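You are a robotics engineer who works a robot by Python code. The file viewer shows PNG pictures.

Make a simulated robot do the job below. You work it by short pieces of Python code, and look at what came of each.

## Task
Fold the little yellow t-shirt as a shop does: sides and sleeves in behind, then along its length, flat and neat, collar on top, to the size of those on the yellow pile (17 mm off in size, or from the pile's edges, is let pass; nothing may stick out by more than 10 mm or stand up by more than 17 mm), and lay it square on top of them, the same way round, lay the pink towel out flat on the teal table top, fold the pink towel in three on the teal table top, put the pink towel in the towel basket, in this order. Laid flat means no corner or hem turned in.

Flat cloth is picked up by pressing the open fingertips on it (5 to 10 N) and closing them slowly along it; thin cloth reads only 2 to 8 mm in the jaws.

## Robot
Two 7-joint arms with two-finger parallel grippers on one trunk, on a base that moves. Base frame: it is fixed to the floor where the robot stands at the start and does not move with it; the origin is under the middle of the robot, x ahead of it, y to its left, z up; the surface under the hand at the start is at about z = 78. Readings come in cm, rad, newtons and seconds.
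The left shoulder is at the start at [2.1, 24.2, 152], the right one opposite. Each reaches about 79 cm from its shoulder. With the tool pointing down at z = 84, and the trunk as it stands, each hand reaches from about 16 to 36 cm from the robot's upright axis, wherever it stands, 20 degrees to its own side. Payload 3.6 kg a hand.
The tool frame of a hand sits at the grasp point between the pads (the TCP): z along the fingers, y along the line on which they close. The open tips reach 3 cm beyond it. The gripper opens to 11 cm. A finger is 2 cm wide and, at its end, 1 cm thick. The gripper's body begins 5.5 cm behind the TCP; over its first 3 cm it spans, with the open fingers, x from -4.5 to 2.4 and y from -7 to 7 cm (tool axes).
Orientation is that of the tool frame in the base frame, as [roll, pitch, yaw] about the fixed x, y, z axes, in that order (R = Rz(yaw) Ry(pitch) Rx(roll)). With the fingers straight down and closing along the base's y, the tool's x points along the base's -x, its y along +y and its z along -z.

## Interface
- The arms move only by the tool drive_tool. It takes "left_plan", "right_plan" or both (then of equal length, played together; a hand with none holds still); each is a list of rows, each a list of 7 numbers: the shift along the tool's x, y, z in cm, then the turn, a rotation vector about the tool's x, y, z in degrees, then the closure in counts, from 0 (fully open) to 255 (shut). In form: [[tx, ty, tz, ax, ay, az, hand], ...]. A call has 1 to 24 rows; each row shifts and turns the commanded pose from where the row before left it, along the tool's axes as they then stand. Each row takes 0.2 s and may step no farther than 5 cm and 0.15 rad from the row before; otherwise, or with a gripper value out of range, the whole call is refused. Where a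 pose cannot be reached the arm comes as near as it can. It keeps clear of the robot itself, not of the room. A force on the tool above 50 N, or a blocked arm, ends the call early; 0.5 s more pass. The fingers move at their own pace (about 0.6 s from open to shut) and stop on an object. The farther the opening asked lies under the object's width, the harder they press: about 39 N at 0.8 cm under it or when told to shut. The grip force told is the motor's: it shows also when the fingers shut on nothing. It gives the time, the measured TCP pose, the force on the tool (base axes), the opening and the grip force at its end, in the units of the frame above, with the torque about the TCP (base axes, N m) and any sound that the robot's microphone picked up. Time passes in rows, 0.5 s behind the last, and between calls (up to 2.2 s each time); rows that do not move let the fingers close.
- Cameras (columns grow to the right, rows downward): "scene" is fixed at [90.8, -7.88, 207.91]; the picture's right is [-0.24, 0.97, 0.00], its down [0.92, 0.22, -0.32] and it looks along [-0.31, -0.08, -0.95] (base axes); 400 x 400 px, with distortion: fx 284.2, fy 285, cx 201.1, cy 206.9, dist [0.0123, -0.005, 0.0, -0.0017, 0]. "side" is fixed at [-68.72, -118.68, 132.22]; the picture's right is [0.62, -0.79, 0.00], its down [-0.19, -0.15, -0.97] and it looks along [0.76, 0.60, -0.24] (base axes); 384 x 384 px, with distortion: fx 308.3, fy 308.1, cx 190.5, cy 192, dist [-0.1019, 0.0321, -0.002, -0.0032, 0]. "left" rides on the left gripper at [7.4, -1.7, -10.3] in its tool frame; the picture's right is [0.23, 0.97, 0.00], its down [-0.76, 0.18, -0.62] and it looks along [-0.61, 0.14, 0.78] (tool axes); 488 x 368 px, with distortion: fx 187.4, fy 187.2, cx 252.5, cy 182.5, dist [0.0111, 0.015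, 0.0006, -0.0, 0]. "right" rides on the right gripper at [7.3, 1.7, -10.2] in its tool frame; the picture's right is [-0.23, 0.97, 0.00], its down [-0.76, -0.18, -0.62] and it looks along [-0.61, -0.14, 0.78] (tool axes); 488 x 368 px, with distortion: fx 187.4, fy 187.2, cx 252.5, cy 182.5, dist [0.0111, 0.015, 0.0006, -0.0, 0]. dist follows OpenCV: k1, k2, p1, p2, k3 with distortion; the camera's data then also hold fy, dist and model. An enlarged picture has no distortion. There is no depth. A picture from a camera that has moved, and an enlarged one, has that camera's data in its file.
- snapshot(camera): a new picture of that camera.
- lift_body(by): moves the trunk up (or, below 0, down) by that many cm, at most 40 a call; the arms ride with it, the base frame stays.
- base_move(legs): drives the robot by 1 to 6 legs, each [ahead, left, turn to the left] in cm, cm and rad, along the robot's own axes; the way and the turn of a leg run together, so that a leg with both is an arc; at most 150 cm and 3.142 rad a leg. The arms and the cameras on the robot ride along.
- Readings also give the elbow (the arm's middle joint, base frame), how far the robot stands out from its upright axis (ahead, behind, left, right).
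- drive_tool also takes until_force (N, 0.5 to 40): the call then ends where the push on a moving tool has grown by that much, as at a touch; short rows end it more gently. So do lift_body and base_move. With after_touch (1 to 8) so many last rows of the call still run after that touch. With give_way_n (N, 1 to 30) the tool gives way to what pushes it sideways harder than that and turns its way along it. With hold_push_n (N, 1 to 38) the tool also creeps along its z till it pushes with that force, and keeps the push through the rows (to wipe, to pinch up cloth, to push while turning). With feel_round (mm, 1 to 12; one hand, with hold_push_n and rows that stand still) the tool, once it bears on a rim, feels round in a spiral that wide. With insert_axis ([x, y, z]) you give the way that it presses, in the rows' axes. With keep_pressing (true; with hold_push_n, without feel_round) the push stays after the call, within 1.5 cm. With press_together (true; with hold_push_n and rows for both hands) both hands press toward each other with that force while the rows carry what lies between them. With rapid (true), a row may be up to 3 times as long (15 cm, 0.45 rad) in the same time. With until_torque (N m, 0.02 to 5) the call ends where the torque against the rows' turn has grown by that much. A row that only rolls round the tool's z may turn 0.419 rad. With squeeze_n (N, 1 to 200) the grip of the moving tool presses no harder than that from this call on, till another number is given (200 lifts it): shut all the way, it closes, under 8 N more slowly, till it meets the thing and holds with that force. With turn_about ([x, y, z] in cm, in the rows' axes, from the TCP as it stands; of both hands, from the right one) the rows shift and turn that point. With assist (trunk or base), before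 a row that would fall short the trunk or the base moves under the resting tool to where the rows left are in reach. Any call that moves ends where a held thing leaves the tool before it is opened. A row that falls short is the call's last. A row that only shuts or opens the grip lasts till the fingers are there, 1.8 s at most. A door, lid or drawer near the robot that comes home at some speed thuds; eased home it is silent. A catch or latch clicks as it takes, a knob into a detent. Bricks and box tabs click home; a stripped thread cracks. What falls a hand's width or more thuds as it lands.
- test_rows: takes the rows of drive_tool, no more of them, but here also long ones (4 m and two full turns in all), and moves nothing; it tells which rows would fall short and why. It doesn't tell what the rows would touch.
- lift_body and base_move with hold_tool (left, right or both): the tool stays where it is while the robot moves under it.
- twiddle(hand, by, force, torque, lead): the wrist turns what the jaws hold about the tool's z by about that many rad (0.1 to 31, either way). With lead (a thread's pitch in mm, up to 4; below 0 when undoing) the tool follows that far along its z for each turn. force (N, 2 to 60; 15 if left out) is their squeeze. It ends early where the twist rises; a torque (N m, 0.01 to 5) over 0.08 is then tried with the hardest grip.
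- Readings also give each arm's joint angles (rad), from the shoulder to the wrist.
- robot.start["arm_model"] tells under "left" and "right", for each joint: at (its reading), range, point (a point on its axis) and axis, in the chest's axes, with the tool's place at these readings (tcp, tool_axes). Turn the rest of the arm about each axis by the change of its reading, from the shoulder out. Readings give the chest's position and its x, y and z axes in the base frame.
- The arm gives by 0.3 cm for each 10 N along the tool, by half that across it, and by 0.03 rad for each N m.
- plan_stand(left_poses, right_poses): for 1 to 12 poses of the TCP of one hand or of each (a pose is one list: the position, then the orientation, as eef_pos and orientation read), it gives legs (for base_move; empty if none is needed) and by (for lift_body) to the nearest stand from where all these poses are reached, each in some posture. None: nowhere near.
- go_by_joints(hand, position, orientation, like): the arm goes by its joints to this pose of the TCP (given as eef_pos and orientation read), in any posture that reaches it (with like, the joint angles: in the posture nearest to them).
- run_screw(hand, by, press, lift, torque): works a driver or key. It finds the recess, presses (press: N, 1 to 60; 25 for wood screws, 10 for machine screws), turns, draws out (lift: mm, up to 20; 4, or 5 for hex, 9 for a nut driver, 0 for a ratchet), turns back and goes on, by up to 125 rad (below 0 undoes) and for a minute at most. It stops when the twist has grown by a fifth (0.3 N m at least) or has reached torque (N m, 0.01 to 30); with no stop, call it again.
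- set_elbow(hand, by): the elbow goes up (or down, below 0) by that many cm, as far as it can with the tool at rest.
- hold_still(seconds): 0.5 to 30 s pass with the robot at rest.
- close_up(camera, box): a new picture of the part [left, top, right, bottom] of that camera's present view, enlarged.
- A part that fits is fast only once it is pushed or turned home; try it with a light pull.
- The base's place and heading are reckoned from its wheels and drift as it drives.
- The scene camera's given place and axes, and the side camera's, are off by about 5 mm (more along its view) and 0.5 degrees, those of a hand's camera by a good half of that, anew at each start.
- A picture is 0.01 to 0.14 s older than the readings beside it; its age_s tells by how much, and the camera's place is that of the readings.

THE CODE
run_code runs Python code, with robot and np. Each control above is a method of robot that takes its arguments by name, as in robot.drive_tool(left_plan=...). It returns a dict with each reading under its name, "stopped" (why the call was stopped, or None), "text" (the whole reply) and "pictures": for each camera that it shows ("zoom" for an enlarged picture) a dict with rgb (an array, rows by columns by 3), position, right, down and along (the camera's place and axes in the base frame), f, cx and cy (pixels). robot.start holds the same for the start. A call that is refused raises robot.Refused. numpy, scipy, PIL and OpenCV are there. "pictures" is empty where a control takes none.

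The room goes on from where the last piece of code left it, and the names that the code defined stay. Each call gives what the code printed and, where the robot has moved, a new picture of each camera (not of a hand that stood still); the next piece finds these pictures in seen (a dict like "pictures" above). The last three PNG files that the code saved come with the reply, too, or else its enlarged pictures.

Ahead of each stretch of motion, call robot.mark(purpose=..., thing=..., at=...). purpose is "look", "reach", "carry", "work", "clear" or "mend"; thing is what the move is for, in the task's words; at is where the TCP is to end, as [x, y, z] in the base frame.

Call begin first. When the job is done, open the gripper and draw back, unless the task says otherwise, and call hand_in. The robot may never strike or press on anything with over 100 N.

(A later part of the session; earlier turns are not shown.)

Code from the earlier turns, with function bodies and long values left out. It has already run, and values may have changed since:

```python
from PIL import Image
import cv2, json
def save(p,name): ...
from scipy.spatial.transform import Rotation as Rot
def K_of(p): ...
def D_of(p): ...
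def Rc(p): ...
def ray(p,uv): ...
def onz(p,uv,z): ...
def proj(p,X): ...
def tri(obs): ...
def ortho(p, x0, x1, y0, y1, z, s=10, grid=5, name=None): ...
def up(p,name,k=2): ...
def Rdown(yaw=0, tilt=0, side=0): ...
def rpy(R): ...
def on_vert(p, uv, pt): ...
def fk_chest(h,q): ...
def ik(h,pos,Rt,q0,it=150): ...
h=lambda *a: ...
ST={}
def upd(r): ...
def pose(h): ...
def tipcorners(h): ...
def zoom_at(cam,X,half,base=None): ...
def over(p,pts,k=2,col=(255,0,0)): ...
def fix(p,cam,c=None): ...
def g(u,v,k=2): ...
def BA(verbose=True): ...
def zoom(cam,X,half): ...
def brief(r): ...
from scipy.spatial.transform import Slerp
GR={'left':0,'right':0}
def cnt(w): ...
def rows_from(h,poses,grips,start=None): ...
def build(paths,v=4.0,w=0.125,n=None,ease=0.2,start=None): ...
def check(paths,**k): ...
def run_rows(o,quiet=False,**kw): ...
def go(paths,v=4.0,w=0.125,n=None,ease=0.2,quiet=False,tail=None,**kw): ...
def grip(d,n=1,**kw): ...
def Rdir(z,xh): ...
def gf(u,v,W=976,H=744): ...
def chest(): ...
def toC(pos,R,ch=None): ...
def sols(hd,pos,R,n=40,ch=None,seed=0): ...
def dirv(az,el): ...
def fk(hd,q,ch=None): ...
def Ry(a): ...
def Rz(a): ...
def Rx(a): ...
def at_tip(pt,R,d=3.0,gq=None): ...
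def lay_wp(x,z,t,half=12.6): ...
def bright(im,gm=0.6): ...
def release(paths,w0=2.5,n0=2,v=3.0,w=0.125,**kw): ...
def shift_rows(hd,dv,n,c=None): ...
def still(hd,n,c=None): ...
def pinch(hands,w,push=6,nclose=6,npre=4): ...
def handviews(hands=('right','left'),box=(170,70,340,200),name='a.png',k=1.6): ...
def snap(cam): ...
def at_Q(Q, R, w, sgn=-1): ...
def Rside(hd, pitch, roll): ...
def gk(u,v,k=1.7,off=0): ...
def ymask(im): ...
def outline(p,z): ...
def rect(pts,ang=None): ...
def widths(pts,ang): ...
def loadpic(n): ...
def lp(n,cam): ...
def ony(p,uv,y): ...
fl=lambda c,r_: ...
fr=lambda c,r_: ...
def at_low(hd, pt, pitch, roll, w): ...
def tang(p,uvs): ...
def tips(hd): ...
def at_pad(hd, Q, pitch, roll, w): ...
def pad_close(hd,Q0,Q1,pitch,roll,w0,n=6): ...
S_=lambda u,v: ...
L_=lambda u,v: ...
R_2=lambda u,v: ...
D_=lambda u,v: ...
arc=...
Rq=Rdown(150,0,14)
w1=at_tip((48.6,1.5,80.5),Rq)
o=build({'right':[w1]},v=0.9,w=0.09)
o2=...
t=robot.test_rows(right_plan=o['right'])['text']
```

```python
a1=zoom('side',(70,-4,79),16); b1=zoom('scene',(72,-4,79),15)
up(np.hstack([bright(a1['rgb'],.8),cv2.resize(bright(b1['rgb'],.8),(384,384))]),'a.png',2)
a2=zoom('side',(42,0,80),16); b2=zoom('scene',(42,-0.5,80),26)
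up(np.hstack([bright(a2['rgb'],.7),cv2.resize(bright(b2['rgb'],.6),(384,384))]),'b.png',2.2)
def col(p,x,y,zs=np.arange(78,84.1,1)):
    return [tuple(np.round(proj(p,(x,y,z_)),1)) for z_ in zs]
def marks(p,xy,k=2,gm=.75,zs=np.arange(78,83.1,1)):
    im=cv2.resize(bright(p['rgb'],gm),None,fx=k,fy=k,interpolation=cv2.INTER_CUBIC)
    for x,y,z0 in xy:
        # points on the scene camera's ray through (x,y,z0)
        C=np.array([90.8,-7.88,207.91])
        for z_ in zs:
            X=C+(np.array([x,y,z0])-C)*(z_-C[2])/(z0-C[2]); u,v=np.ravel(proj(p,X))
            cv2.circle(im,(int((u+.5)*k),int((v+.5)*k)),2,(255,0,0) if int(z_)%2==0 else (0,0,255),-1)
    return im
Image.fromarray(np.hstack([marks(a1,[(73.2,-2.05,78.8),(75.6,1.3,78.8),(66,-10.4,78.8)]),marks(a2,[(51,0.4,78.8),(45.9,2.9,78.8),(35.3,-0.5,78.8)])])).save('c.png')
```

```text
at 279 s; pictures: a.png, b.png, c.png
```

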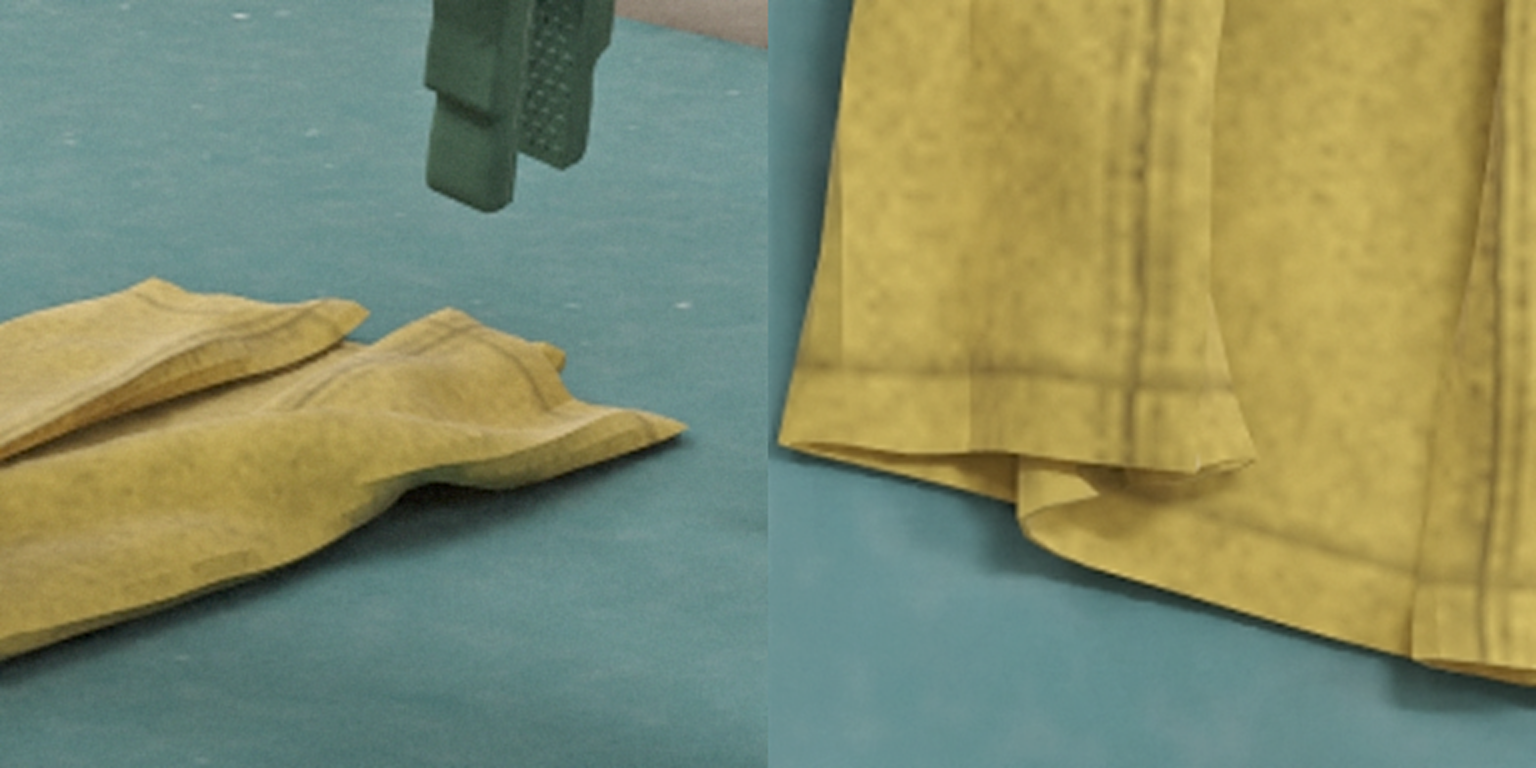

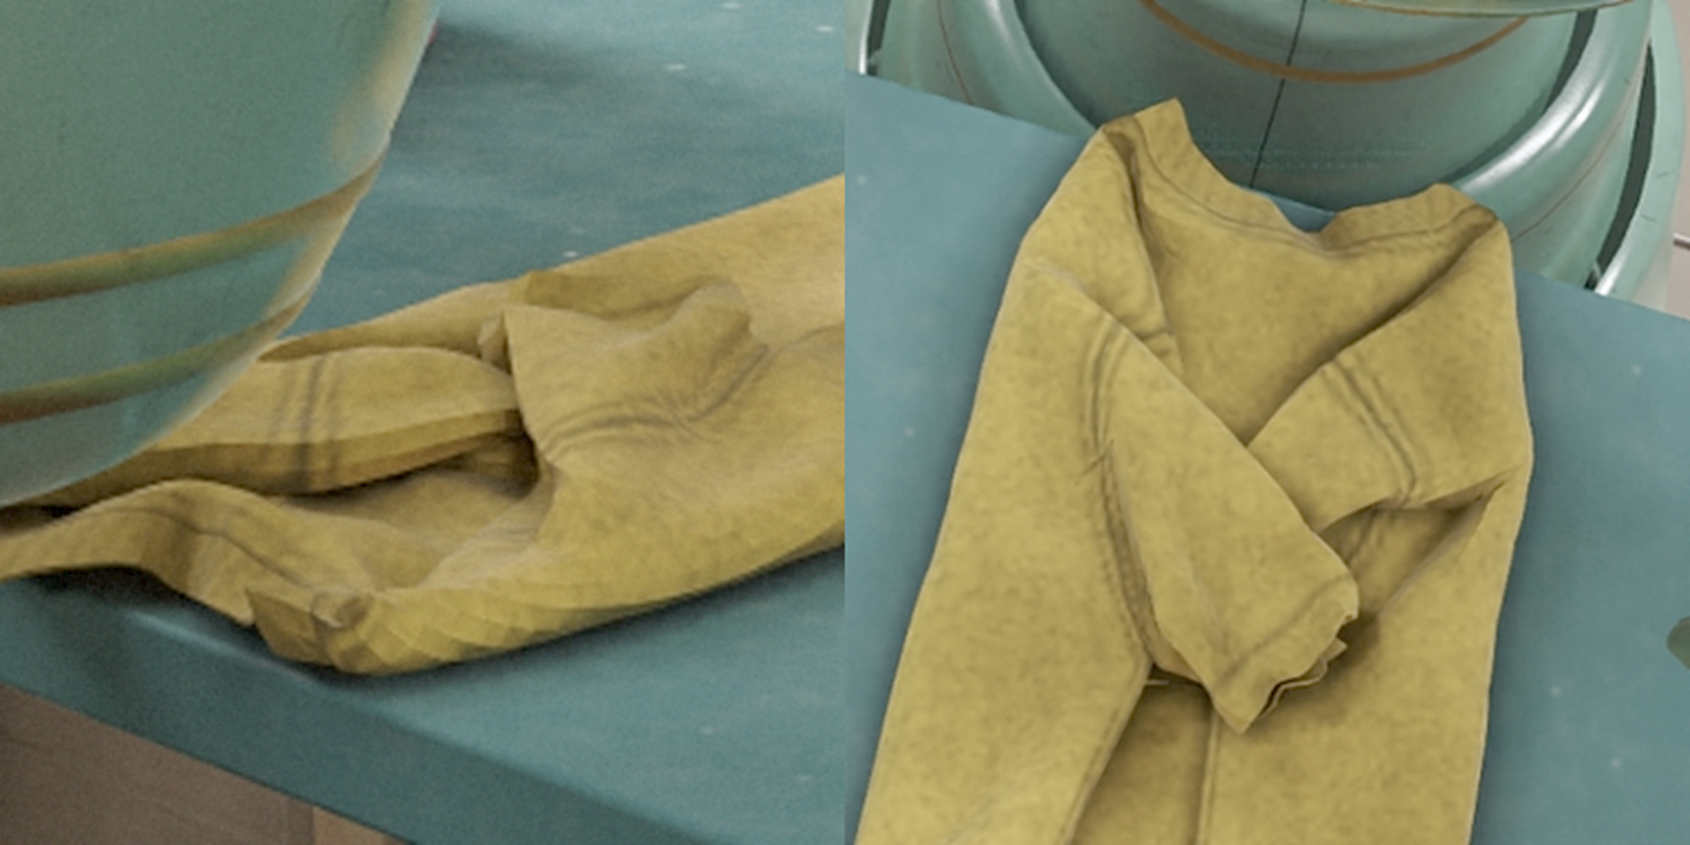

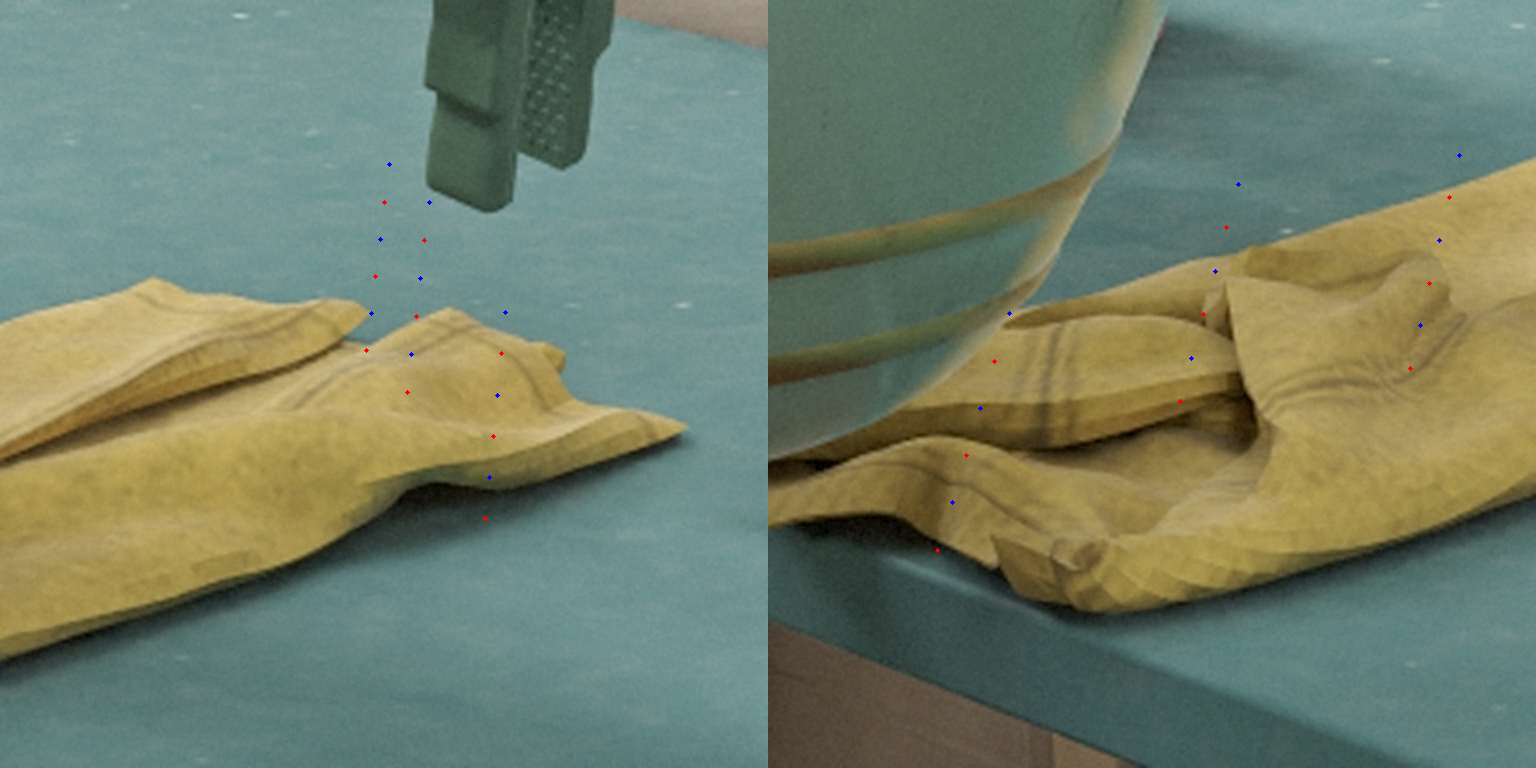

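```python
Rh=Rdown(92,10,4)
P={'right':[at_tip((71.3,-4.5,84),Rdown(93,10,8),gq=cnt(3.2)),at_tip((72.6,-3.1,81.5),Rh),at_tip((72.7,-3.0,79.2),Rh)]}
arc=[at_tip((73.2,-3.5,81.2),Rh),at_tip((74.8,-4.4,83.6),Rdown(92,12,6)),at_tip((76.2,-2.6,82.3),Rdown(92,15,8)),at_tip((76.6,-1.6,79.7),Rdown(92,18,6))]
t=check({'right':P['right']+arc},v=2.2)
if 'short' not in t:
    robot.mark(purpose='mend',thing='yellow t-shirt right side',at=[75.7,-1.9,82.5])
    r=go(P,v=2.4,tail=[cnt(w) for w in (2.5,1.8,1.1,0.5,0,0)])
    if ST['right_width']>0.05:
        r=go({'right':arc},v=1.5)
    a=zoom('side',(60,0,80),34); up(bright(a['rgb'],.8),'c.png',2.4)
    b=zoom('scene',(56,0,79),58); ortho(b,30,82,-16,16,78.8,s=21,grid=2,name='b.png')
    zR=fix(robot.close_up(camera='right',box=[108,0,488,286])['pictures']['zoom'],'right'); up(bright(zR['rgb'],.8),'a.png',2.2)
```

```text
15 rows: every row is in reach
  > right joints allow a turn about the tool's z of: [3.316, -2.793]
stopped=None t=283.6
 left [48.02, 13.1, 90.8] rpy [170.0, 20.0, 63.0] F [0.3, 0.0, 0.3] w 1.95 gf 0.1
 right [72.15, -3.19, 82.13] rpy [-170.0, 4.0, -88.0] F [-0.8, 0.4, 0.2] w 0.24 gf 38.7
  > right joints allow a turn about the tool's z of: [3.316, -2.793]
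stopped=None t=285.8
 left [48.02, 13.08, 90.81] rpy [170.0, 20.0, 63.0] F [0.3, 0.1, 0.3] w 1.95 gf 0.1
 right [75.69, -1.92, 82.47] rpy [-162.0, 6.0, -88.0] F [-0.8, 0.3, 0.1] w 0.24 gf 39.1
at 286 s; pictures: scene, right, side, c.png, b.png, a.png
```

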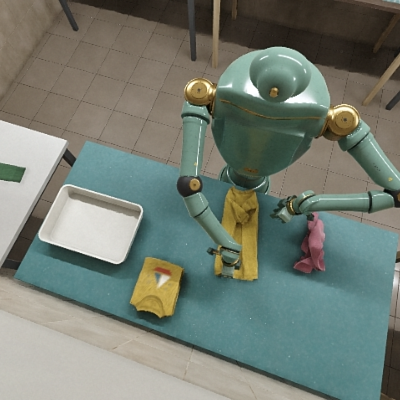

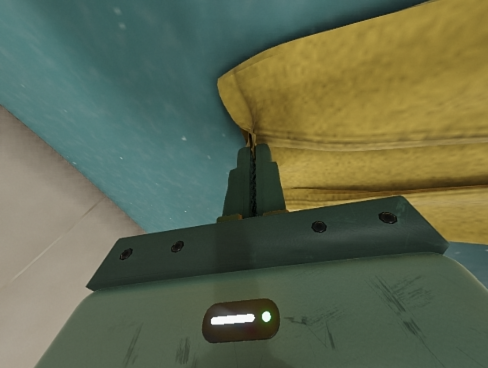

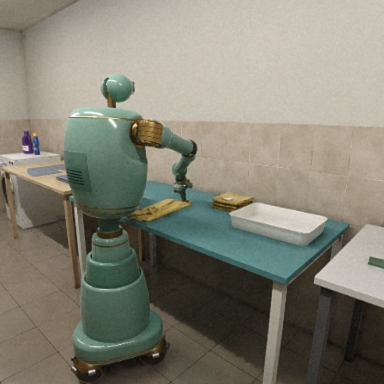

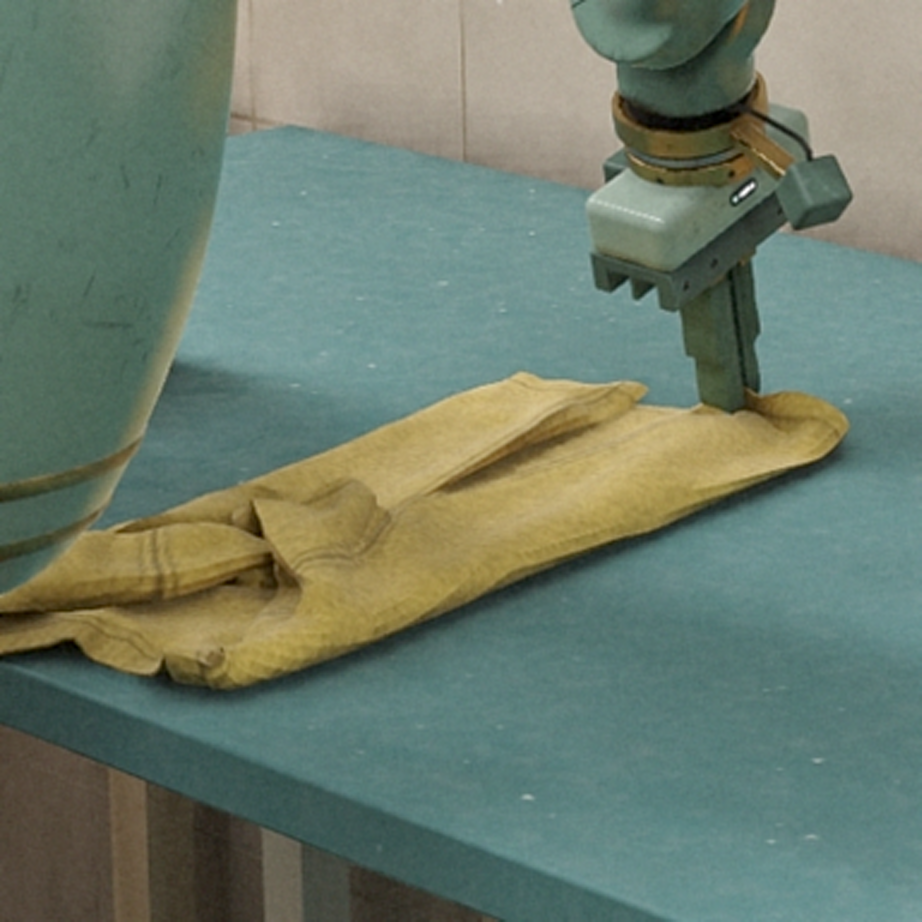

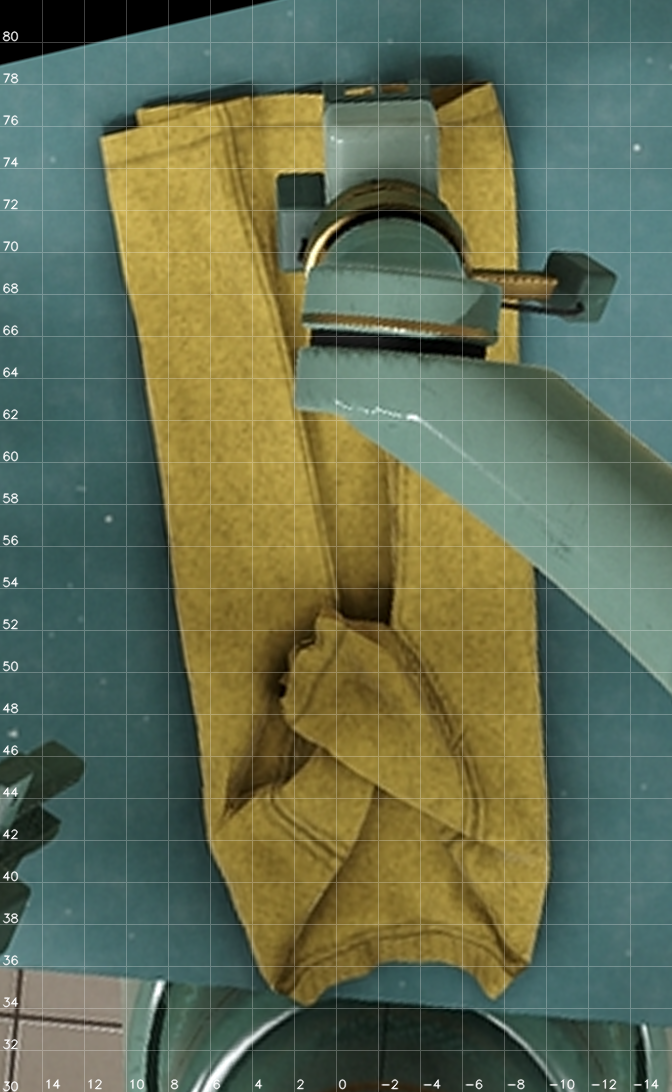

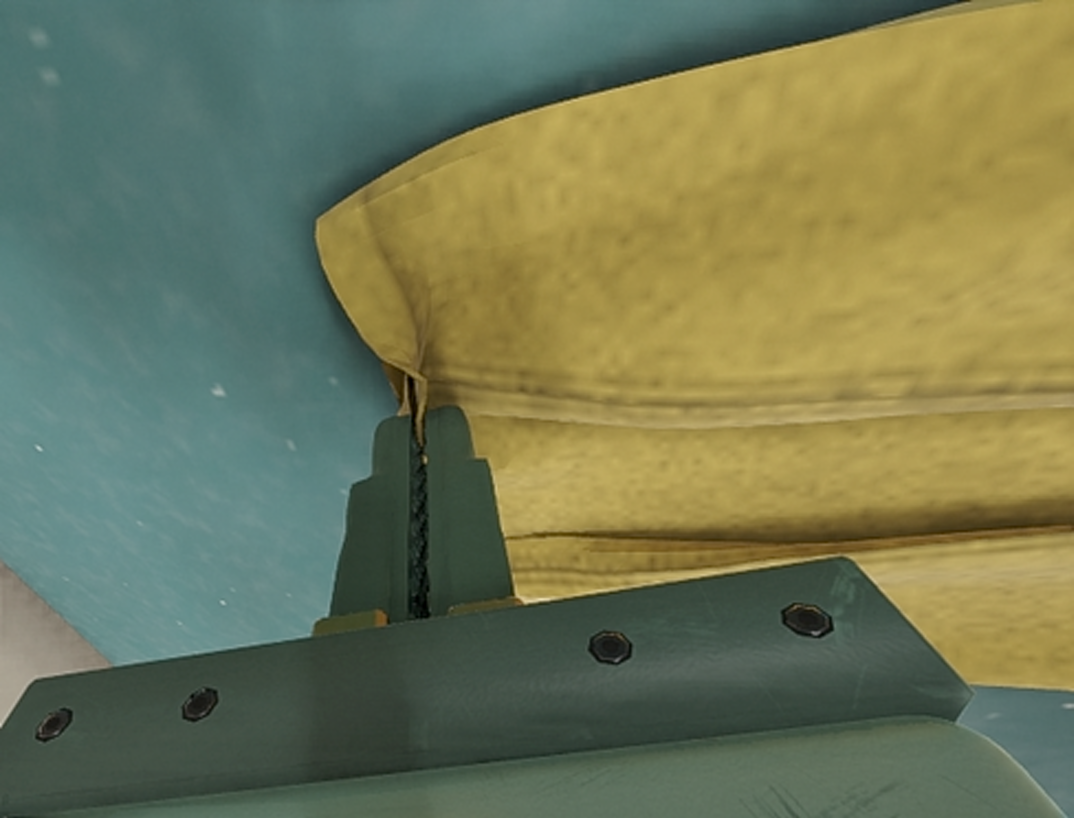

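```python
La=Rdown(-105,0,-28)
PL={'left':[at_tip((59,9,86),Rdown(-108,0,-26)),at_tip((64.5,6.0,82),La),at_tip((64.8,5.6,79.5),La)]}
arc=[at_tip((76.0,-2.2,82.3),Rdown(94,16,10)),at_tip((75.9,-0.9,83.8),Rdown(95,16,13)),at_tip((76.1,1.0,82.2),Rdown(96,17,15)),at_tip((76.3,1.7,79.9),Rdown(96,18,14))]
t=check(PL,v=3)+check({'right':arc},v=1.2)
if 'short' not in t:
    robot.mark(purpose='mend',thing='yellow t-shirt right side',at=[75.4,1.0,82.7])
    r=go(PL,v=3,quiet=True)
    r=run_rows({'left':still('left',4)},hold_push_n=3,keep_pressing=True)
    r=go({'right':arc},v=1.3)
    a=zoom('side',(66,0,80),26); up(bright(a['rgb'],.8),'c.png',2.4)
    b=zoom('scene',(56,0,79),58); ortho(b,30,82,-16,16,78.8,s=21,grid=2,name='b.png')
    Z=handviews(box=(40,0,450,309),k=1.7)
```

```text
9 rows: every row is in reach
10 rows: every row is in reach
  > left joints allow a turn about the tool's z of: [4.887, -1.222]
  > left joints allow a turn about the tool's z of: [4.887, -1.222]
stopped=None t=289.0
 left [64.76, 7.02, 81.9] rpy [172.0, 27.0, 73.0] F [0.5, 0.4, 1.9] w 1.95 gf 0.1
 right [75.69, -1.92, 82.49] rpy [-162.0, 6.0, -88.0] F [-0.8, 0.3, 0.0] w 0.24 gf 38.7
  > right joints allow a turn about the tool's z of: [3.316, -2.618]
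stopped=None t=291.4
 left [64.79, 6.98, 81.86] rpy [172.0, 27.0, 73.0] F [0.0, 0.0, 3.4] w 1.95 gf 0.2
 right [75.35, 1.01, 82.69] rpy [-161.0, 12.0, -84.0] F [-0.7, 0.1, 0.2] w 0.24 gf 39.1
at 291 s; pictures: scene, right, left, side, c.png, b.png, a.png
```

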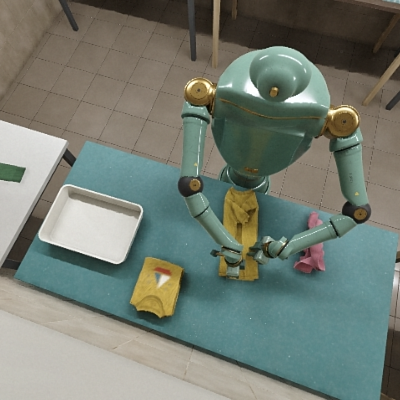

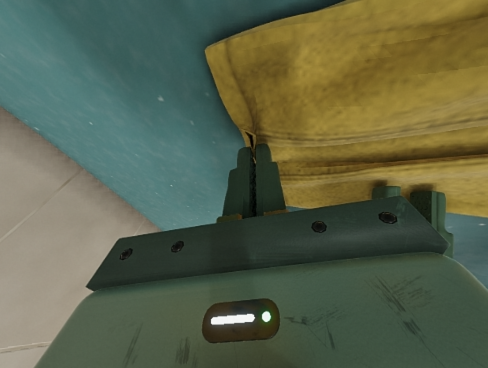

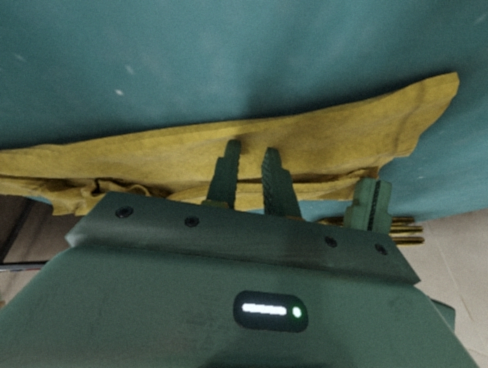

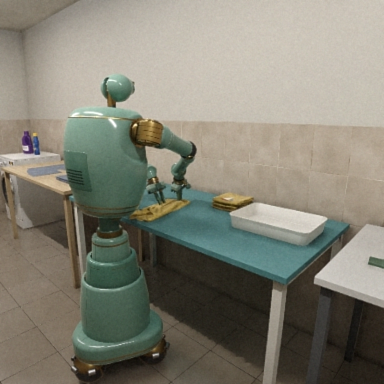

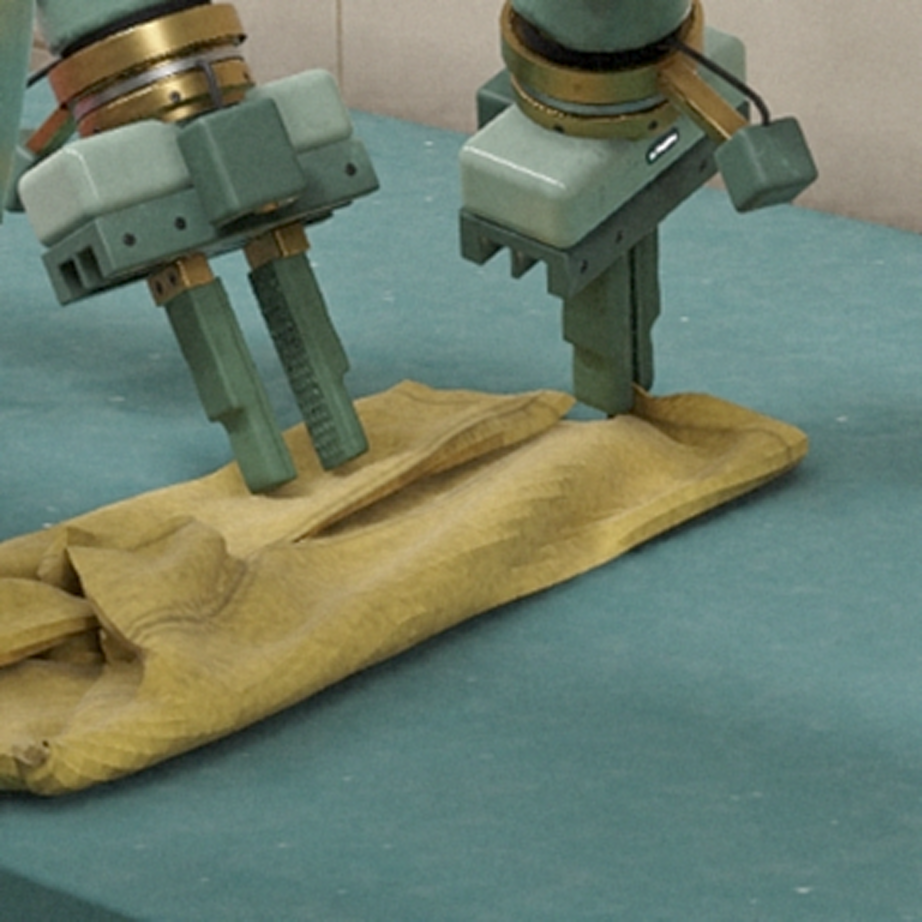

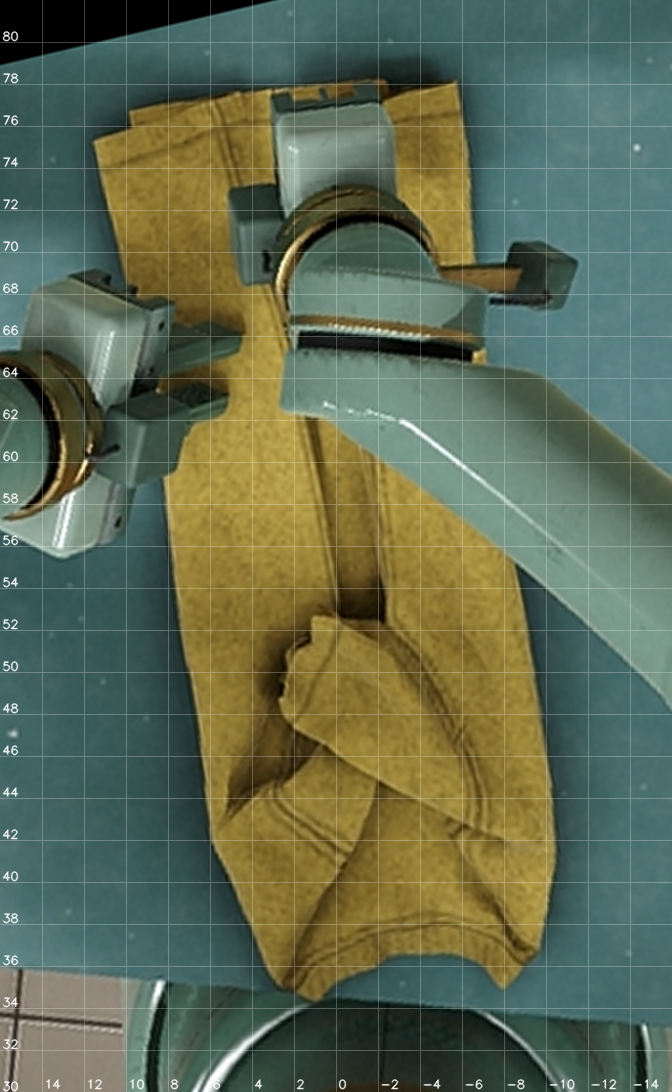

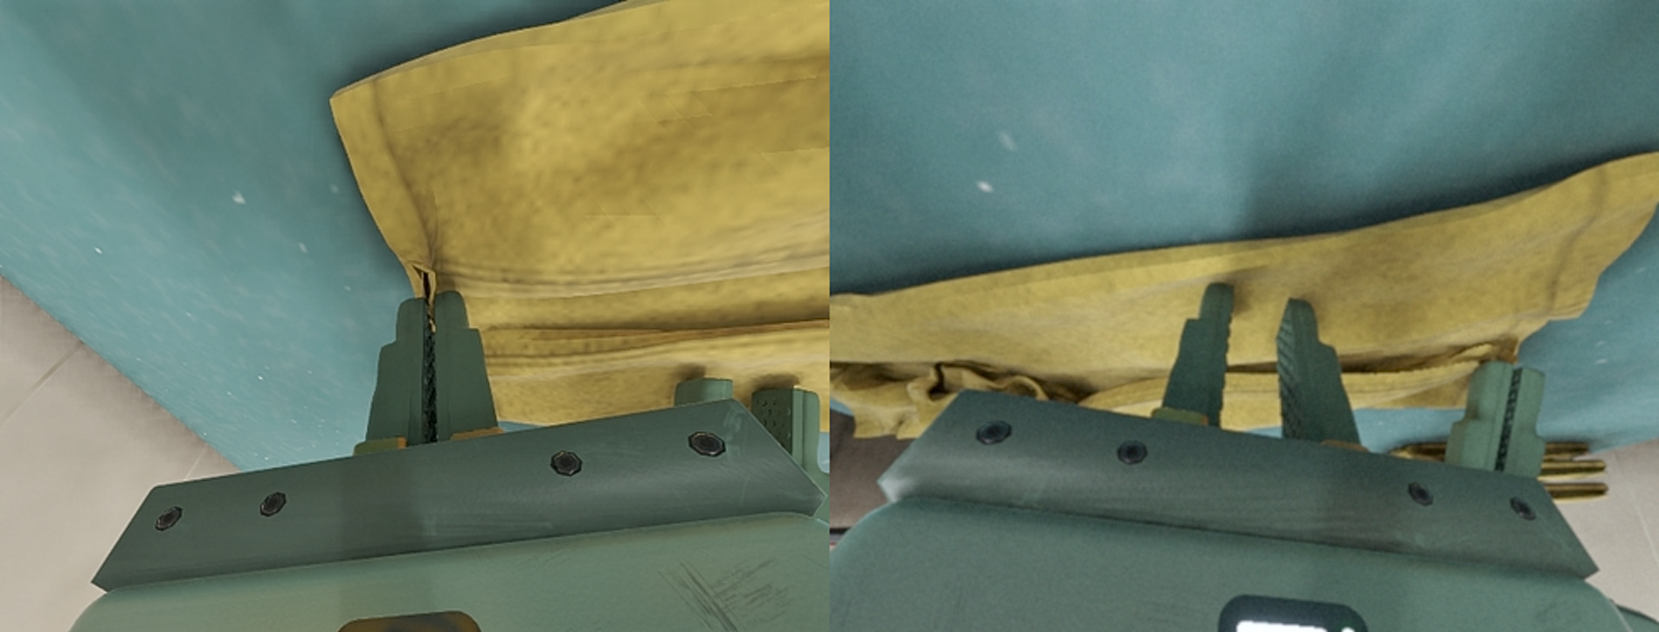

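```python
Rq=Rdown(96,16,10)
w1=at_tip((76.6,1.7,79.3),Rq)
o=build({'right':[w1]},v=0.6,w=0.09)
o['right']+=rows_from('right',[w1[:2],(w1[0]+np.array([0.3,0,0.2]),Rq)],[cnt(1.0),cnt(2.0)],start=w1[:2])
Rs=Rdown(175.5,-14,0)
GR0=GR['right']; GR['right']=cnt(2.0)
path=[at_tip((77.9,1.4,80.2),Rq),at_tip((76,-1,84),Rdown(98,15,12),gq=cnt(2.0)),at_tip((63,-10,87),Rdown(125,4,12),gq=cnt(4)),at_tip((48,-7,86),Rdown(160,-8,6),gq=cnt(6.6)),at_tip((41.8,-3.6,83),Rs)]
o2=build({'right':path},start={'right':(w1[0]+np.array([0.3,0,0.2]),Rq)},v=3.6,w=0.14); GR['right']=GR0
o['right']+=o2['right']
t=robot.test_rows(right_plan=o['right'][:24])['text']; print(len(o['right']),t)
t2=check({'right':path+[at_tip((41.3,-3.5,78.8),Rs),at_tip((39,-3.2,78.8),Rdown(186,-14,0))]},v=4,w=0.14)
if 'short' not in t+t2:
    robot.mark(purpose='mend',thing='yellow t-shirt shoulders',at=[42.5,-3.6,85.9])
    r=run_rows(o)
    a=zoom('side',(42,-2,80),18); up(bright(a['rgb'],.7),'c.png',2.2)
    b=zoom('scene',(56,0,79),58); ortho(b,30,82,-16,16,78.8,s=21,grid=2,name='b.png')
    pr=snap('right'); up(bright(pr['rgb'],.7),'a.png',2.4)
```

```text
21 every row is in reach
19 rows: every row is in reach
  > right joints allow a turn about the tool's z of: [4.189, -2.094]
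stopped=None t=296.7
 left [64.79, 6.98, 81.86] rpy [172.0, 27.0, 73.0] F [0.1, 0.0, 3.4] w 1.95 gf 0.0
 right [42.54, -3.55, 85.83] rpy [179.0, 14.0, -5.0] F [-0.1, 0.0, -0.1] w 6.53 gf 0.1
at 297 s; pictures: scene, right, side, c.png, b.png, a.png
```

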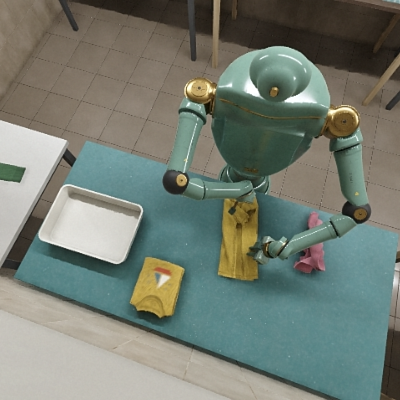

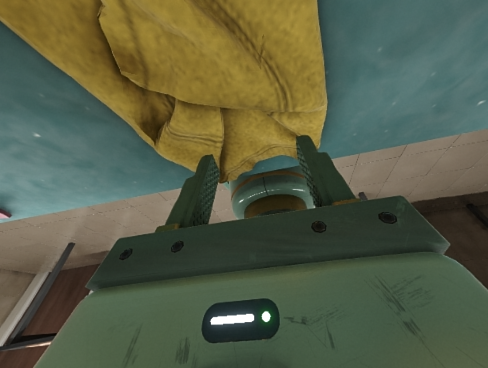

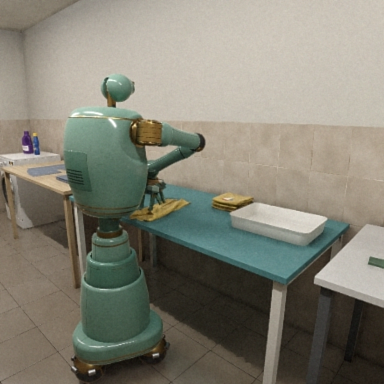

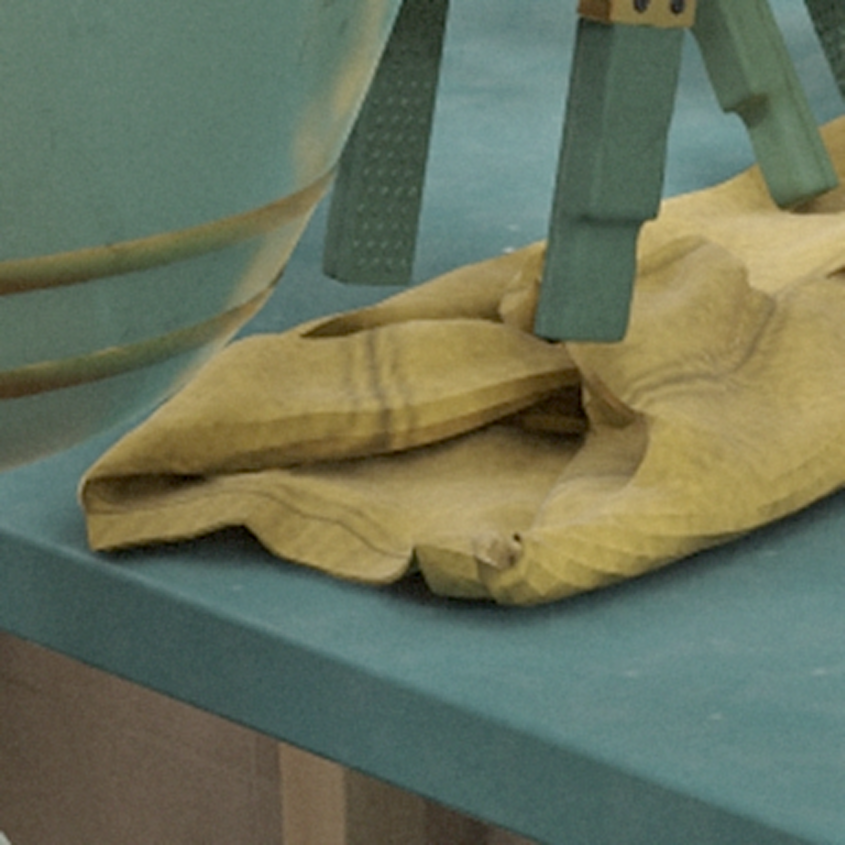

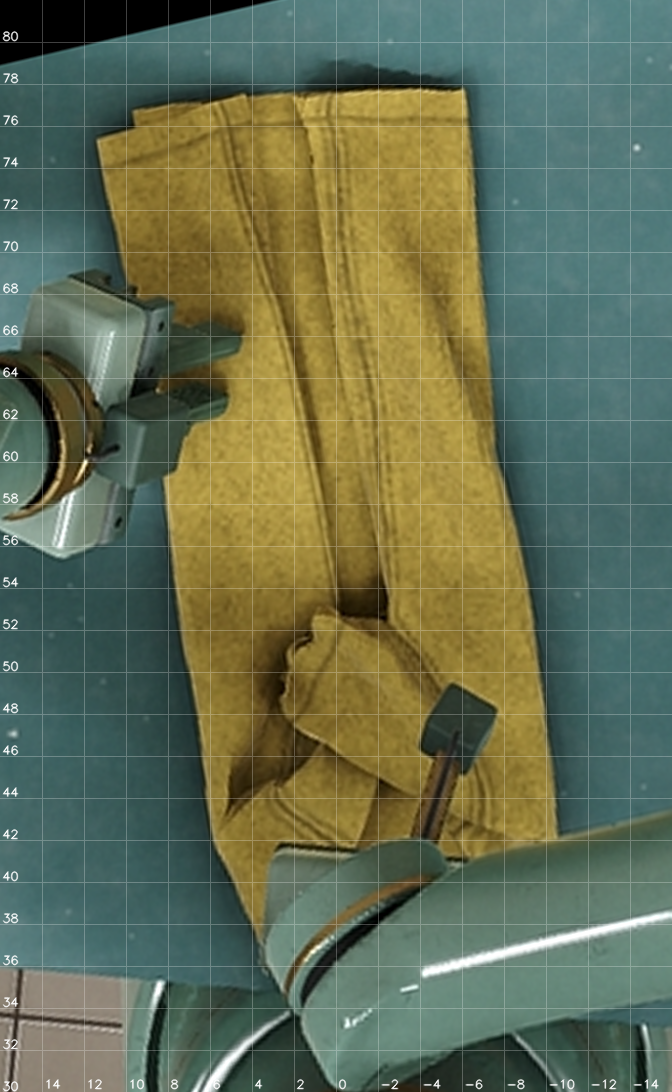

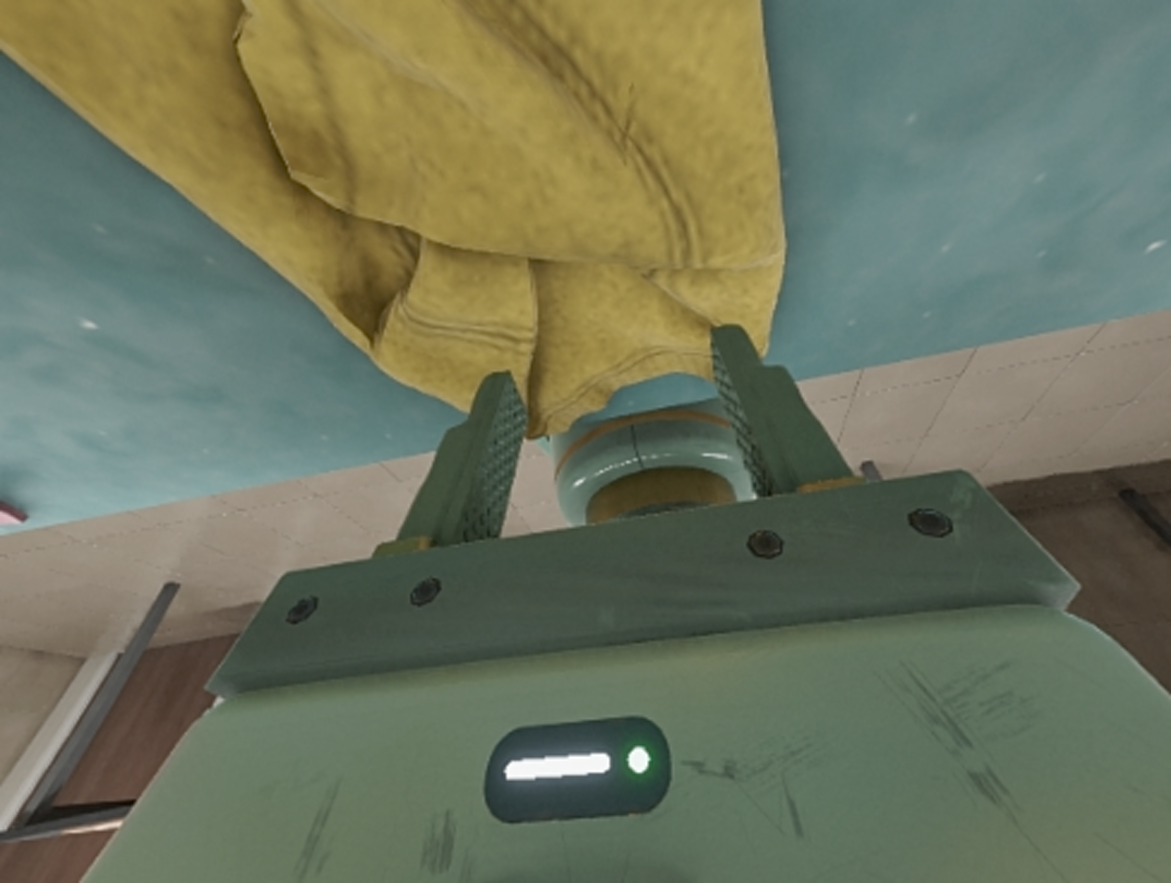

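```python
Ra=Rdown(176,-10,0); Rb=Rdown(186,-12,0)
P={'right':[at_tip((41.0,-3.5,79.3),Ra)]}
t=check({'right':P['right']+[at_tip((41,-3.5,78.8),Ra),at_tip((38.7,-3.2,78.8),Rb)]},v=1.5)
if 'short' not in t:
    r=go(P,v=1.3,quiet=True)
    p0,R0_=pose('right'); n=7
    pa=at_tip((41.0,-3.5,79.3),Ra); pb=at_tip((38.7,-3.2,79.3),Rb)
    sl_=Slerp([0,1],Rot.from_matrix([Ra,Rb]))
    poses=[(pa[0]+(pb[0]-pa[0])*(i+1)/n,sl_((i+1)/n).as_matrix()) for i in range(n)]
    rows=still('right',4)+rows_from('right',poses,[cnt(w) for w in np.linspace(6.6,9.2,n+1)[1:]],start=pa[:2])
    r=run_rows({'right':rows},hold_push_n=3)
    a=zoom('side',(42,-2,80),18); up(bright(a['rgb'],.7),'c.png',2.2)
    pr=snap('right'); pr['rgb']=bright(pr['rgb'],.7); up(pr,'a.png',2.4); ortho(pr,30,54,-16,12,79.2,s=30,grid=2,name='b.png')
```

```text
6 rows: every row is in reach
  > right joints allow a turn about the tool's z of: [3.665, -2.094]
  > right joints allow a turn about the tool's z of: [3.84, -1.92]
stopped=None t=300.4
 left [64.79, 6.98, 81.86] rpy [172.0, 27.0, 73.0] F [-0.2, 0.3, 3.4] w 1.95 gf 0.1
 right [39.25, -3.22, 81.65] rpy [-179.0, 12.0, 6.0] F [0.6, 0.5, 1.3] w 9.22 gf 0.1
at 300 s; pictures: scene, right, side, c.png, a.png, b.png
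```

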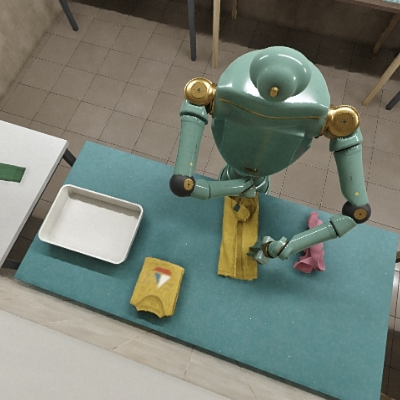

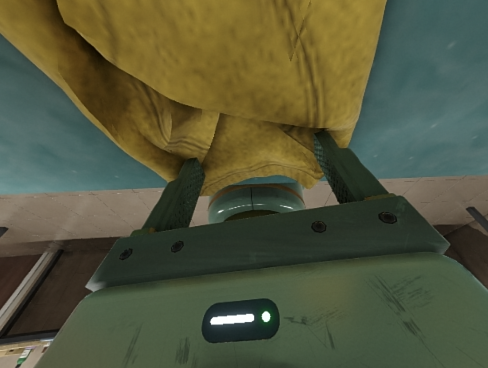

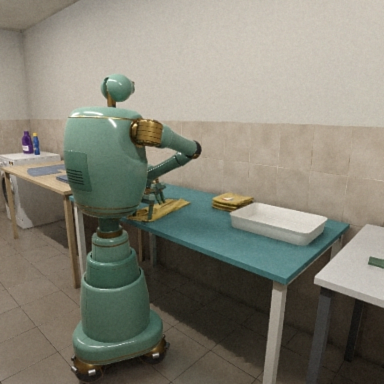

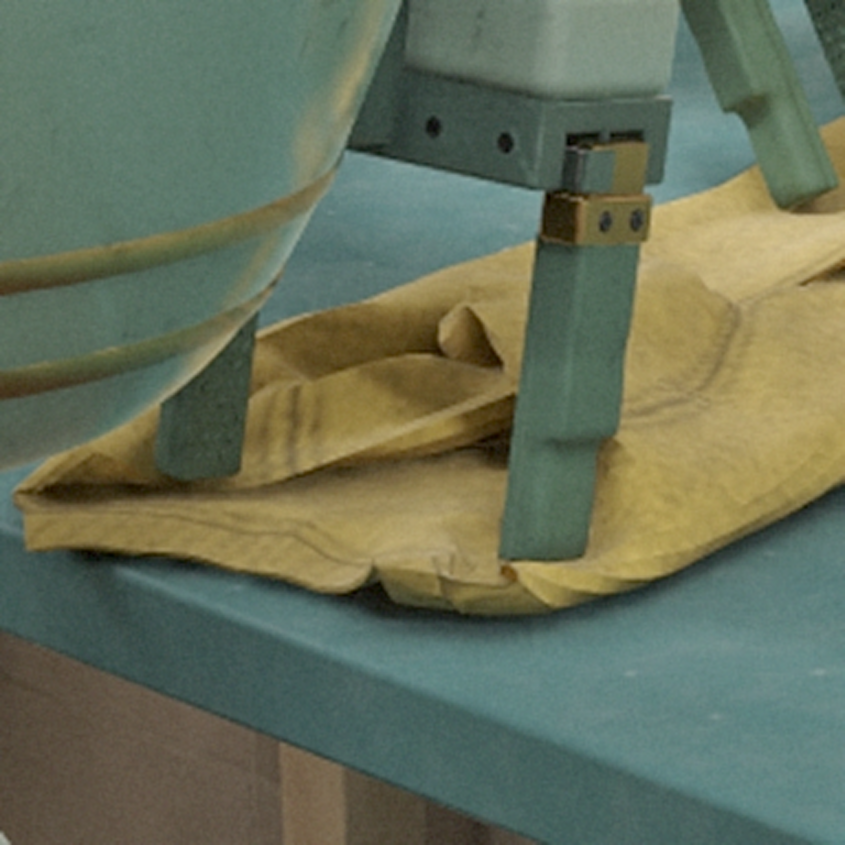

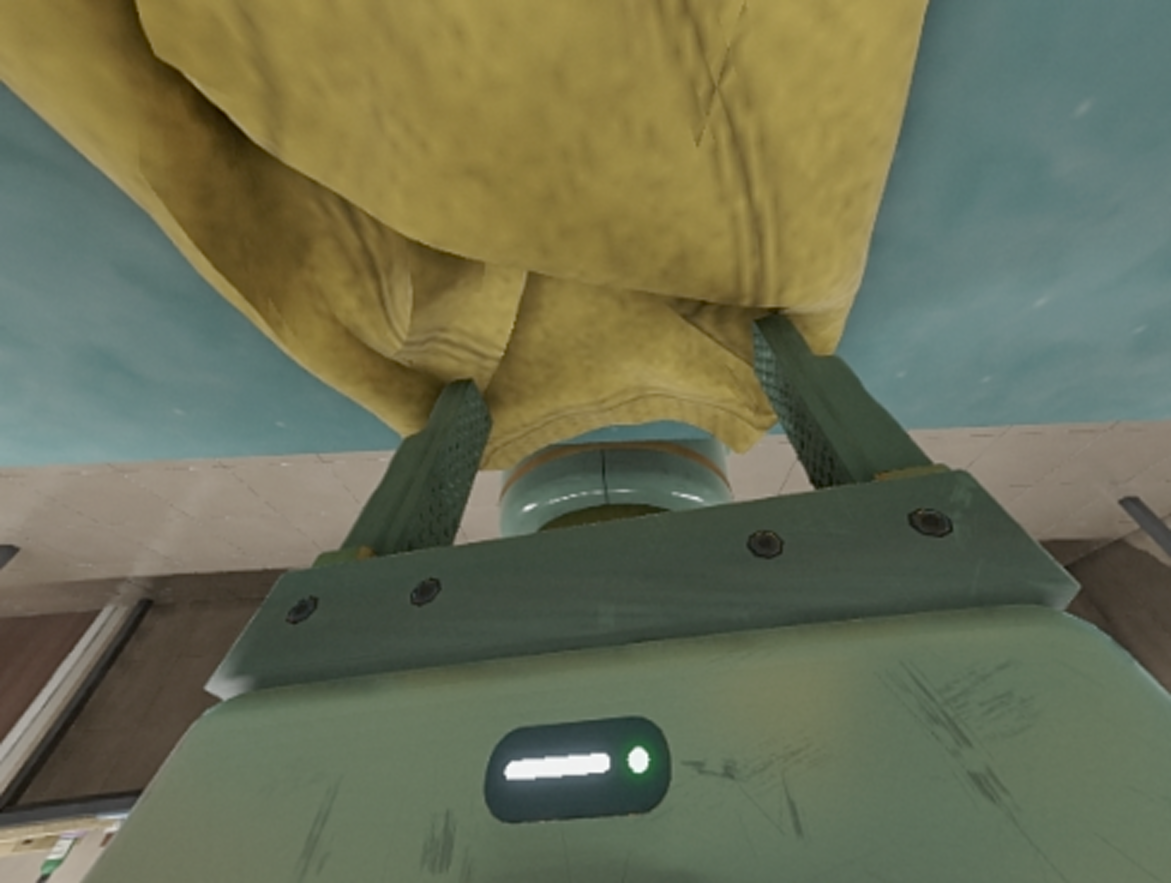

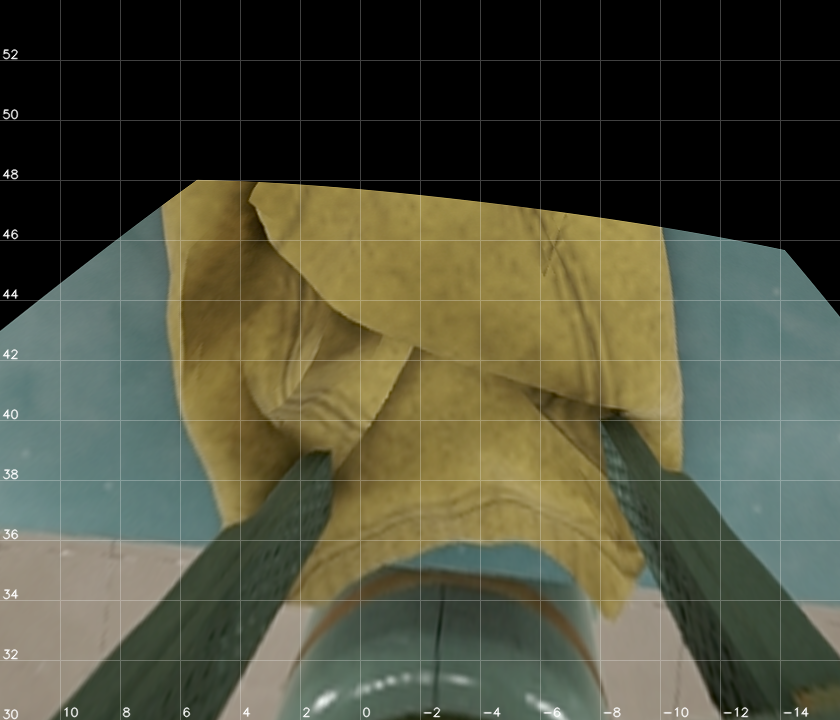

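```python
rows=shift_rows('right',(-0.5,0.25,0),5)
for row,w in zip(rows,np.linspace(9.2,11,6)[1:]): row[6]=cnt(w)
r=run_rows({'right':rows+still('right',1,0)},hold_push_n=3,quiet=True)
p0,R_=pose('right')
P={'right':[(p0+np.array([0.4,0,3.5]),R_),at_tip((46,-12,86.5),Rdown(160,-6,10),gq=cnt(8)),at_tip((52,-17,87),Rdown(135,0,16),gq=cnt(6))]}
if 'short' not in check(P,v=3):
    robot.mark(purpose='clear',thing='yellow t-shirt shoulders',at=[52,-18,90])
    r=go(P,v=3)
    a=zoom('side',(44,-2,80),20); up(bright(a['rgb'],.7),'c.png',2.2)
    b=zoom('scene',(56,0,79),58); ortho(b,30,82,-16,16,78.8,s=21,grid=2,name='b.png')
    b2=zoom('scene',(42,-2,80),26); up(bright(b2['rgb'],.6),'a.png',2.2)
```

```text
> right joints allow a turn about the tool's z of: [3.84, -2.094]
12 rows: every row is in reach
  > right joints allow a turn about the tool's z of: [3.665, -2.443]
stopped=None t=304.7
 left [64.79, 6.98, 81.86] rpy [172.0, 27.0, 73.0] F [-0.2, 0.3, 3.6] w 1.95 gf 0.1
 right [51.92, -17.92, 89.76] rpy [-168.0, 12.0, -44.0] F [-0.4, 0.1, -0.1] w 6.1 gf 0.0
at 305 s; pictures: scene, right, side, c.png, b.png, a.png
```

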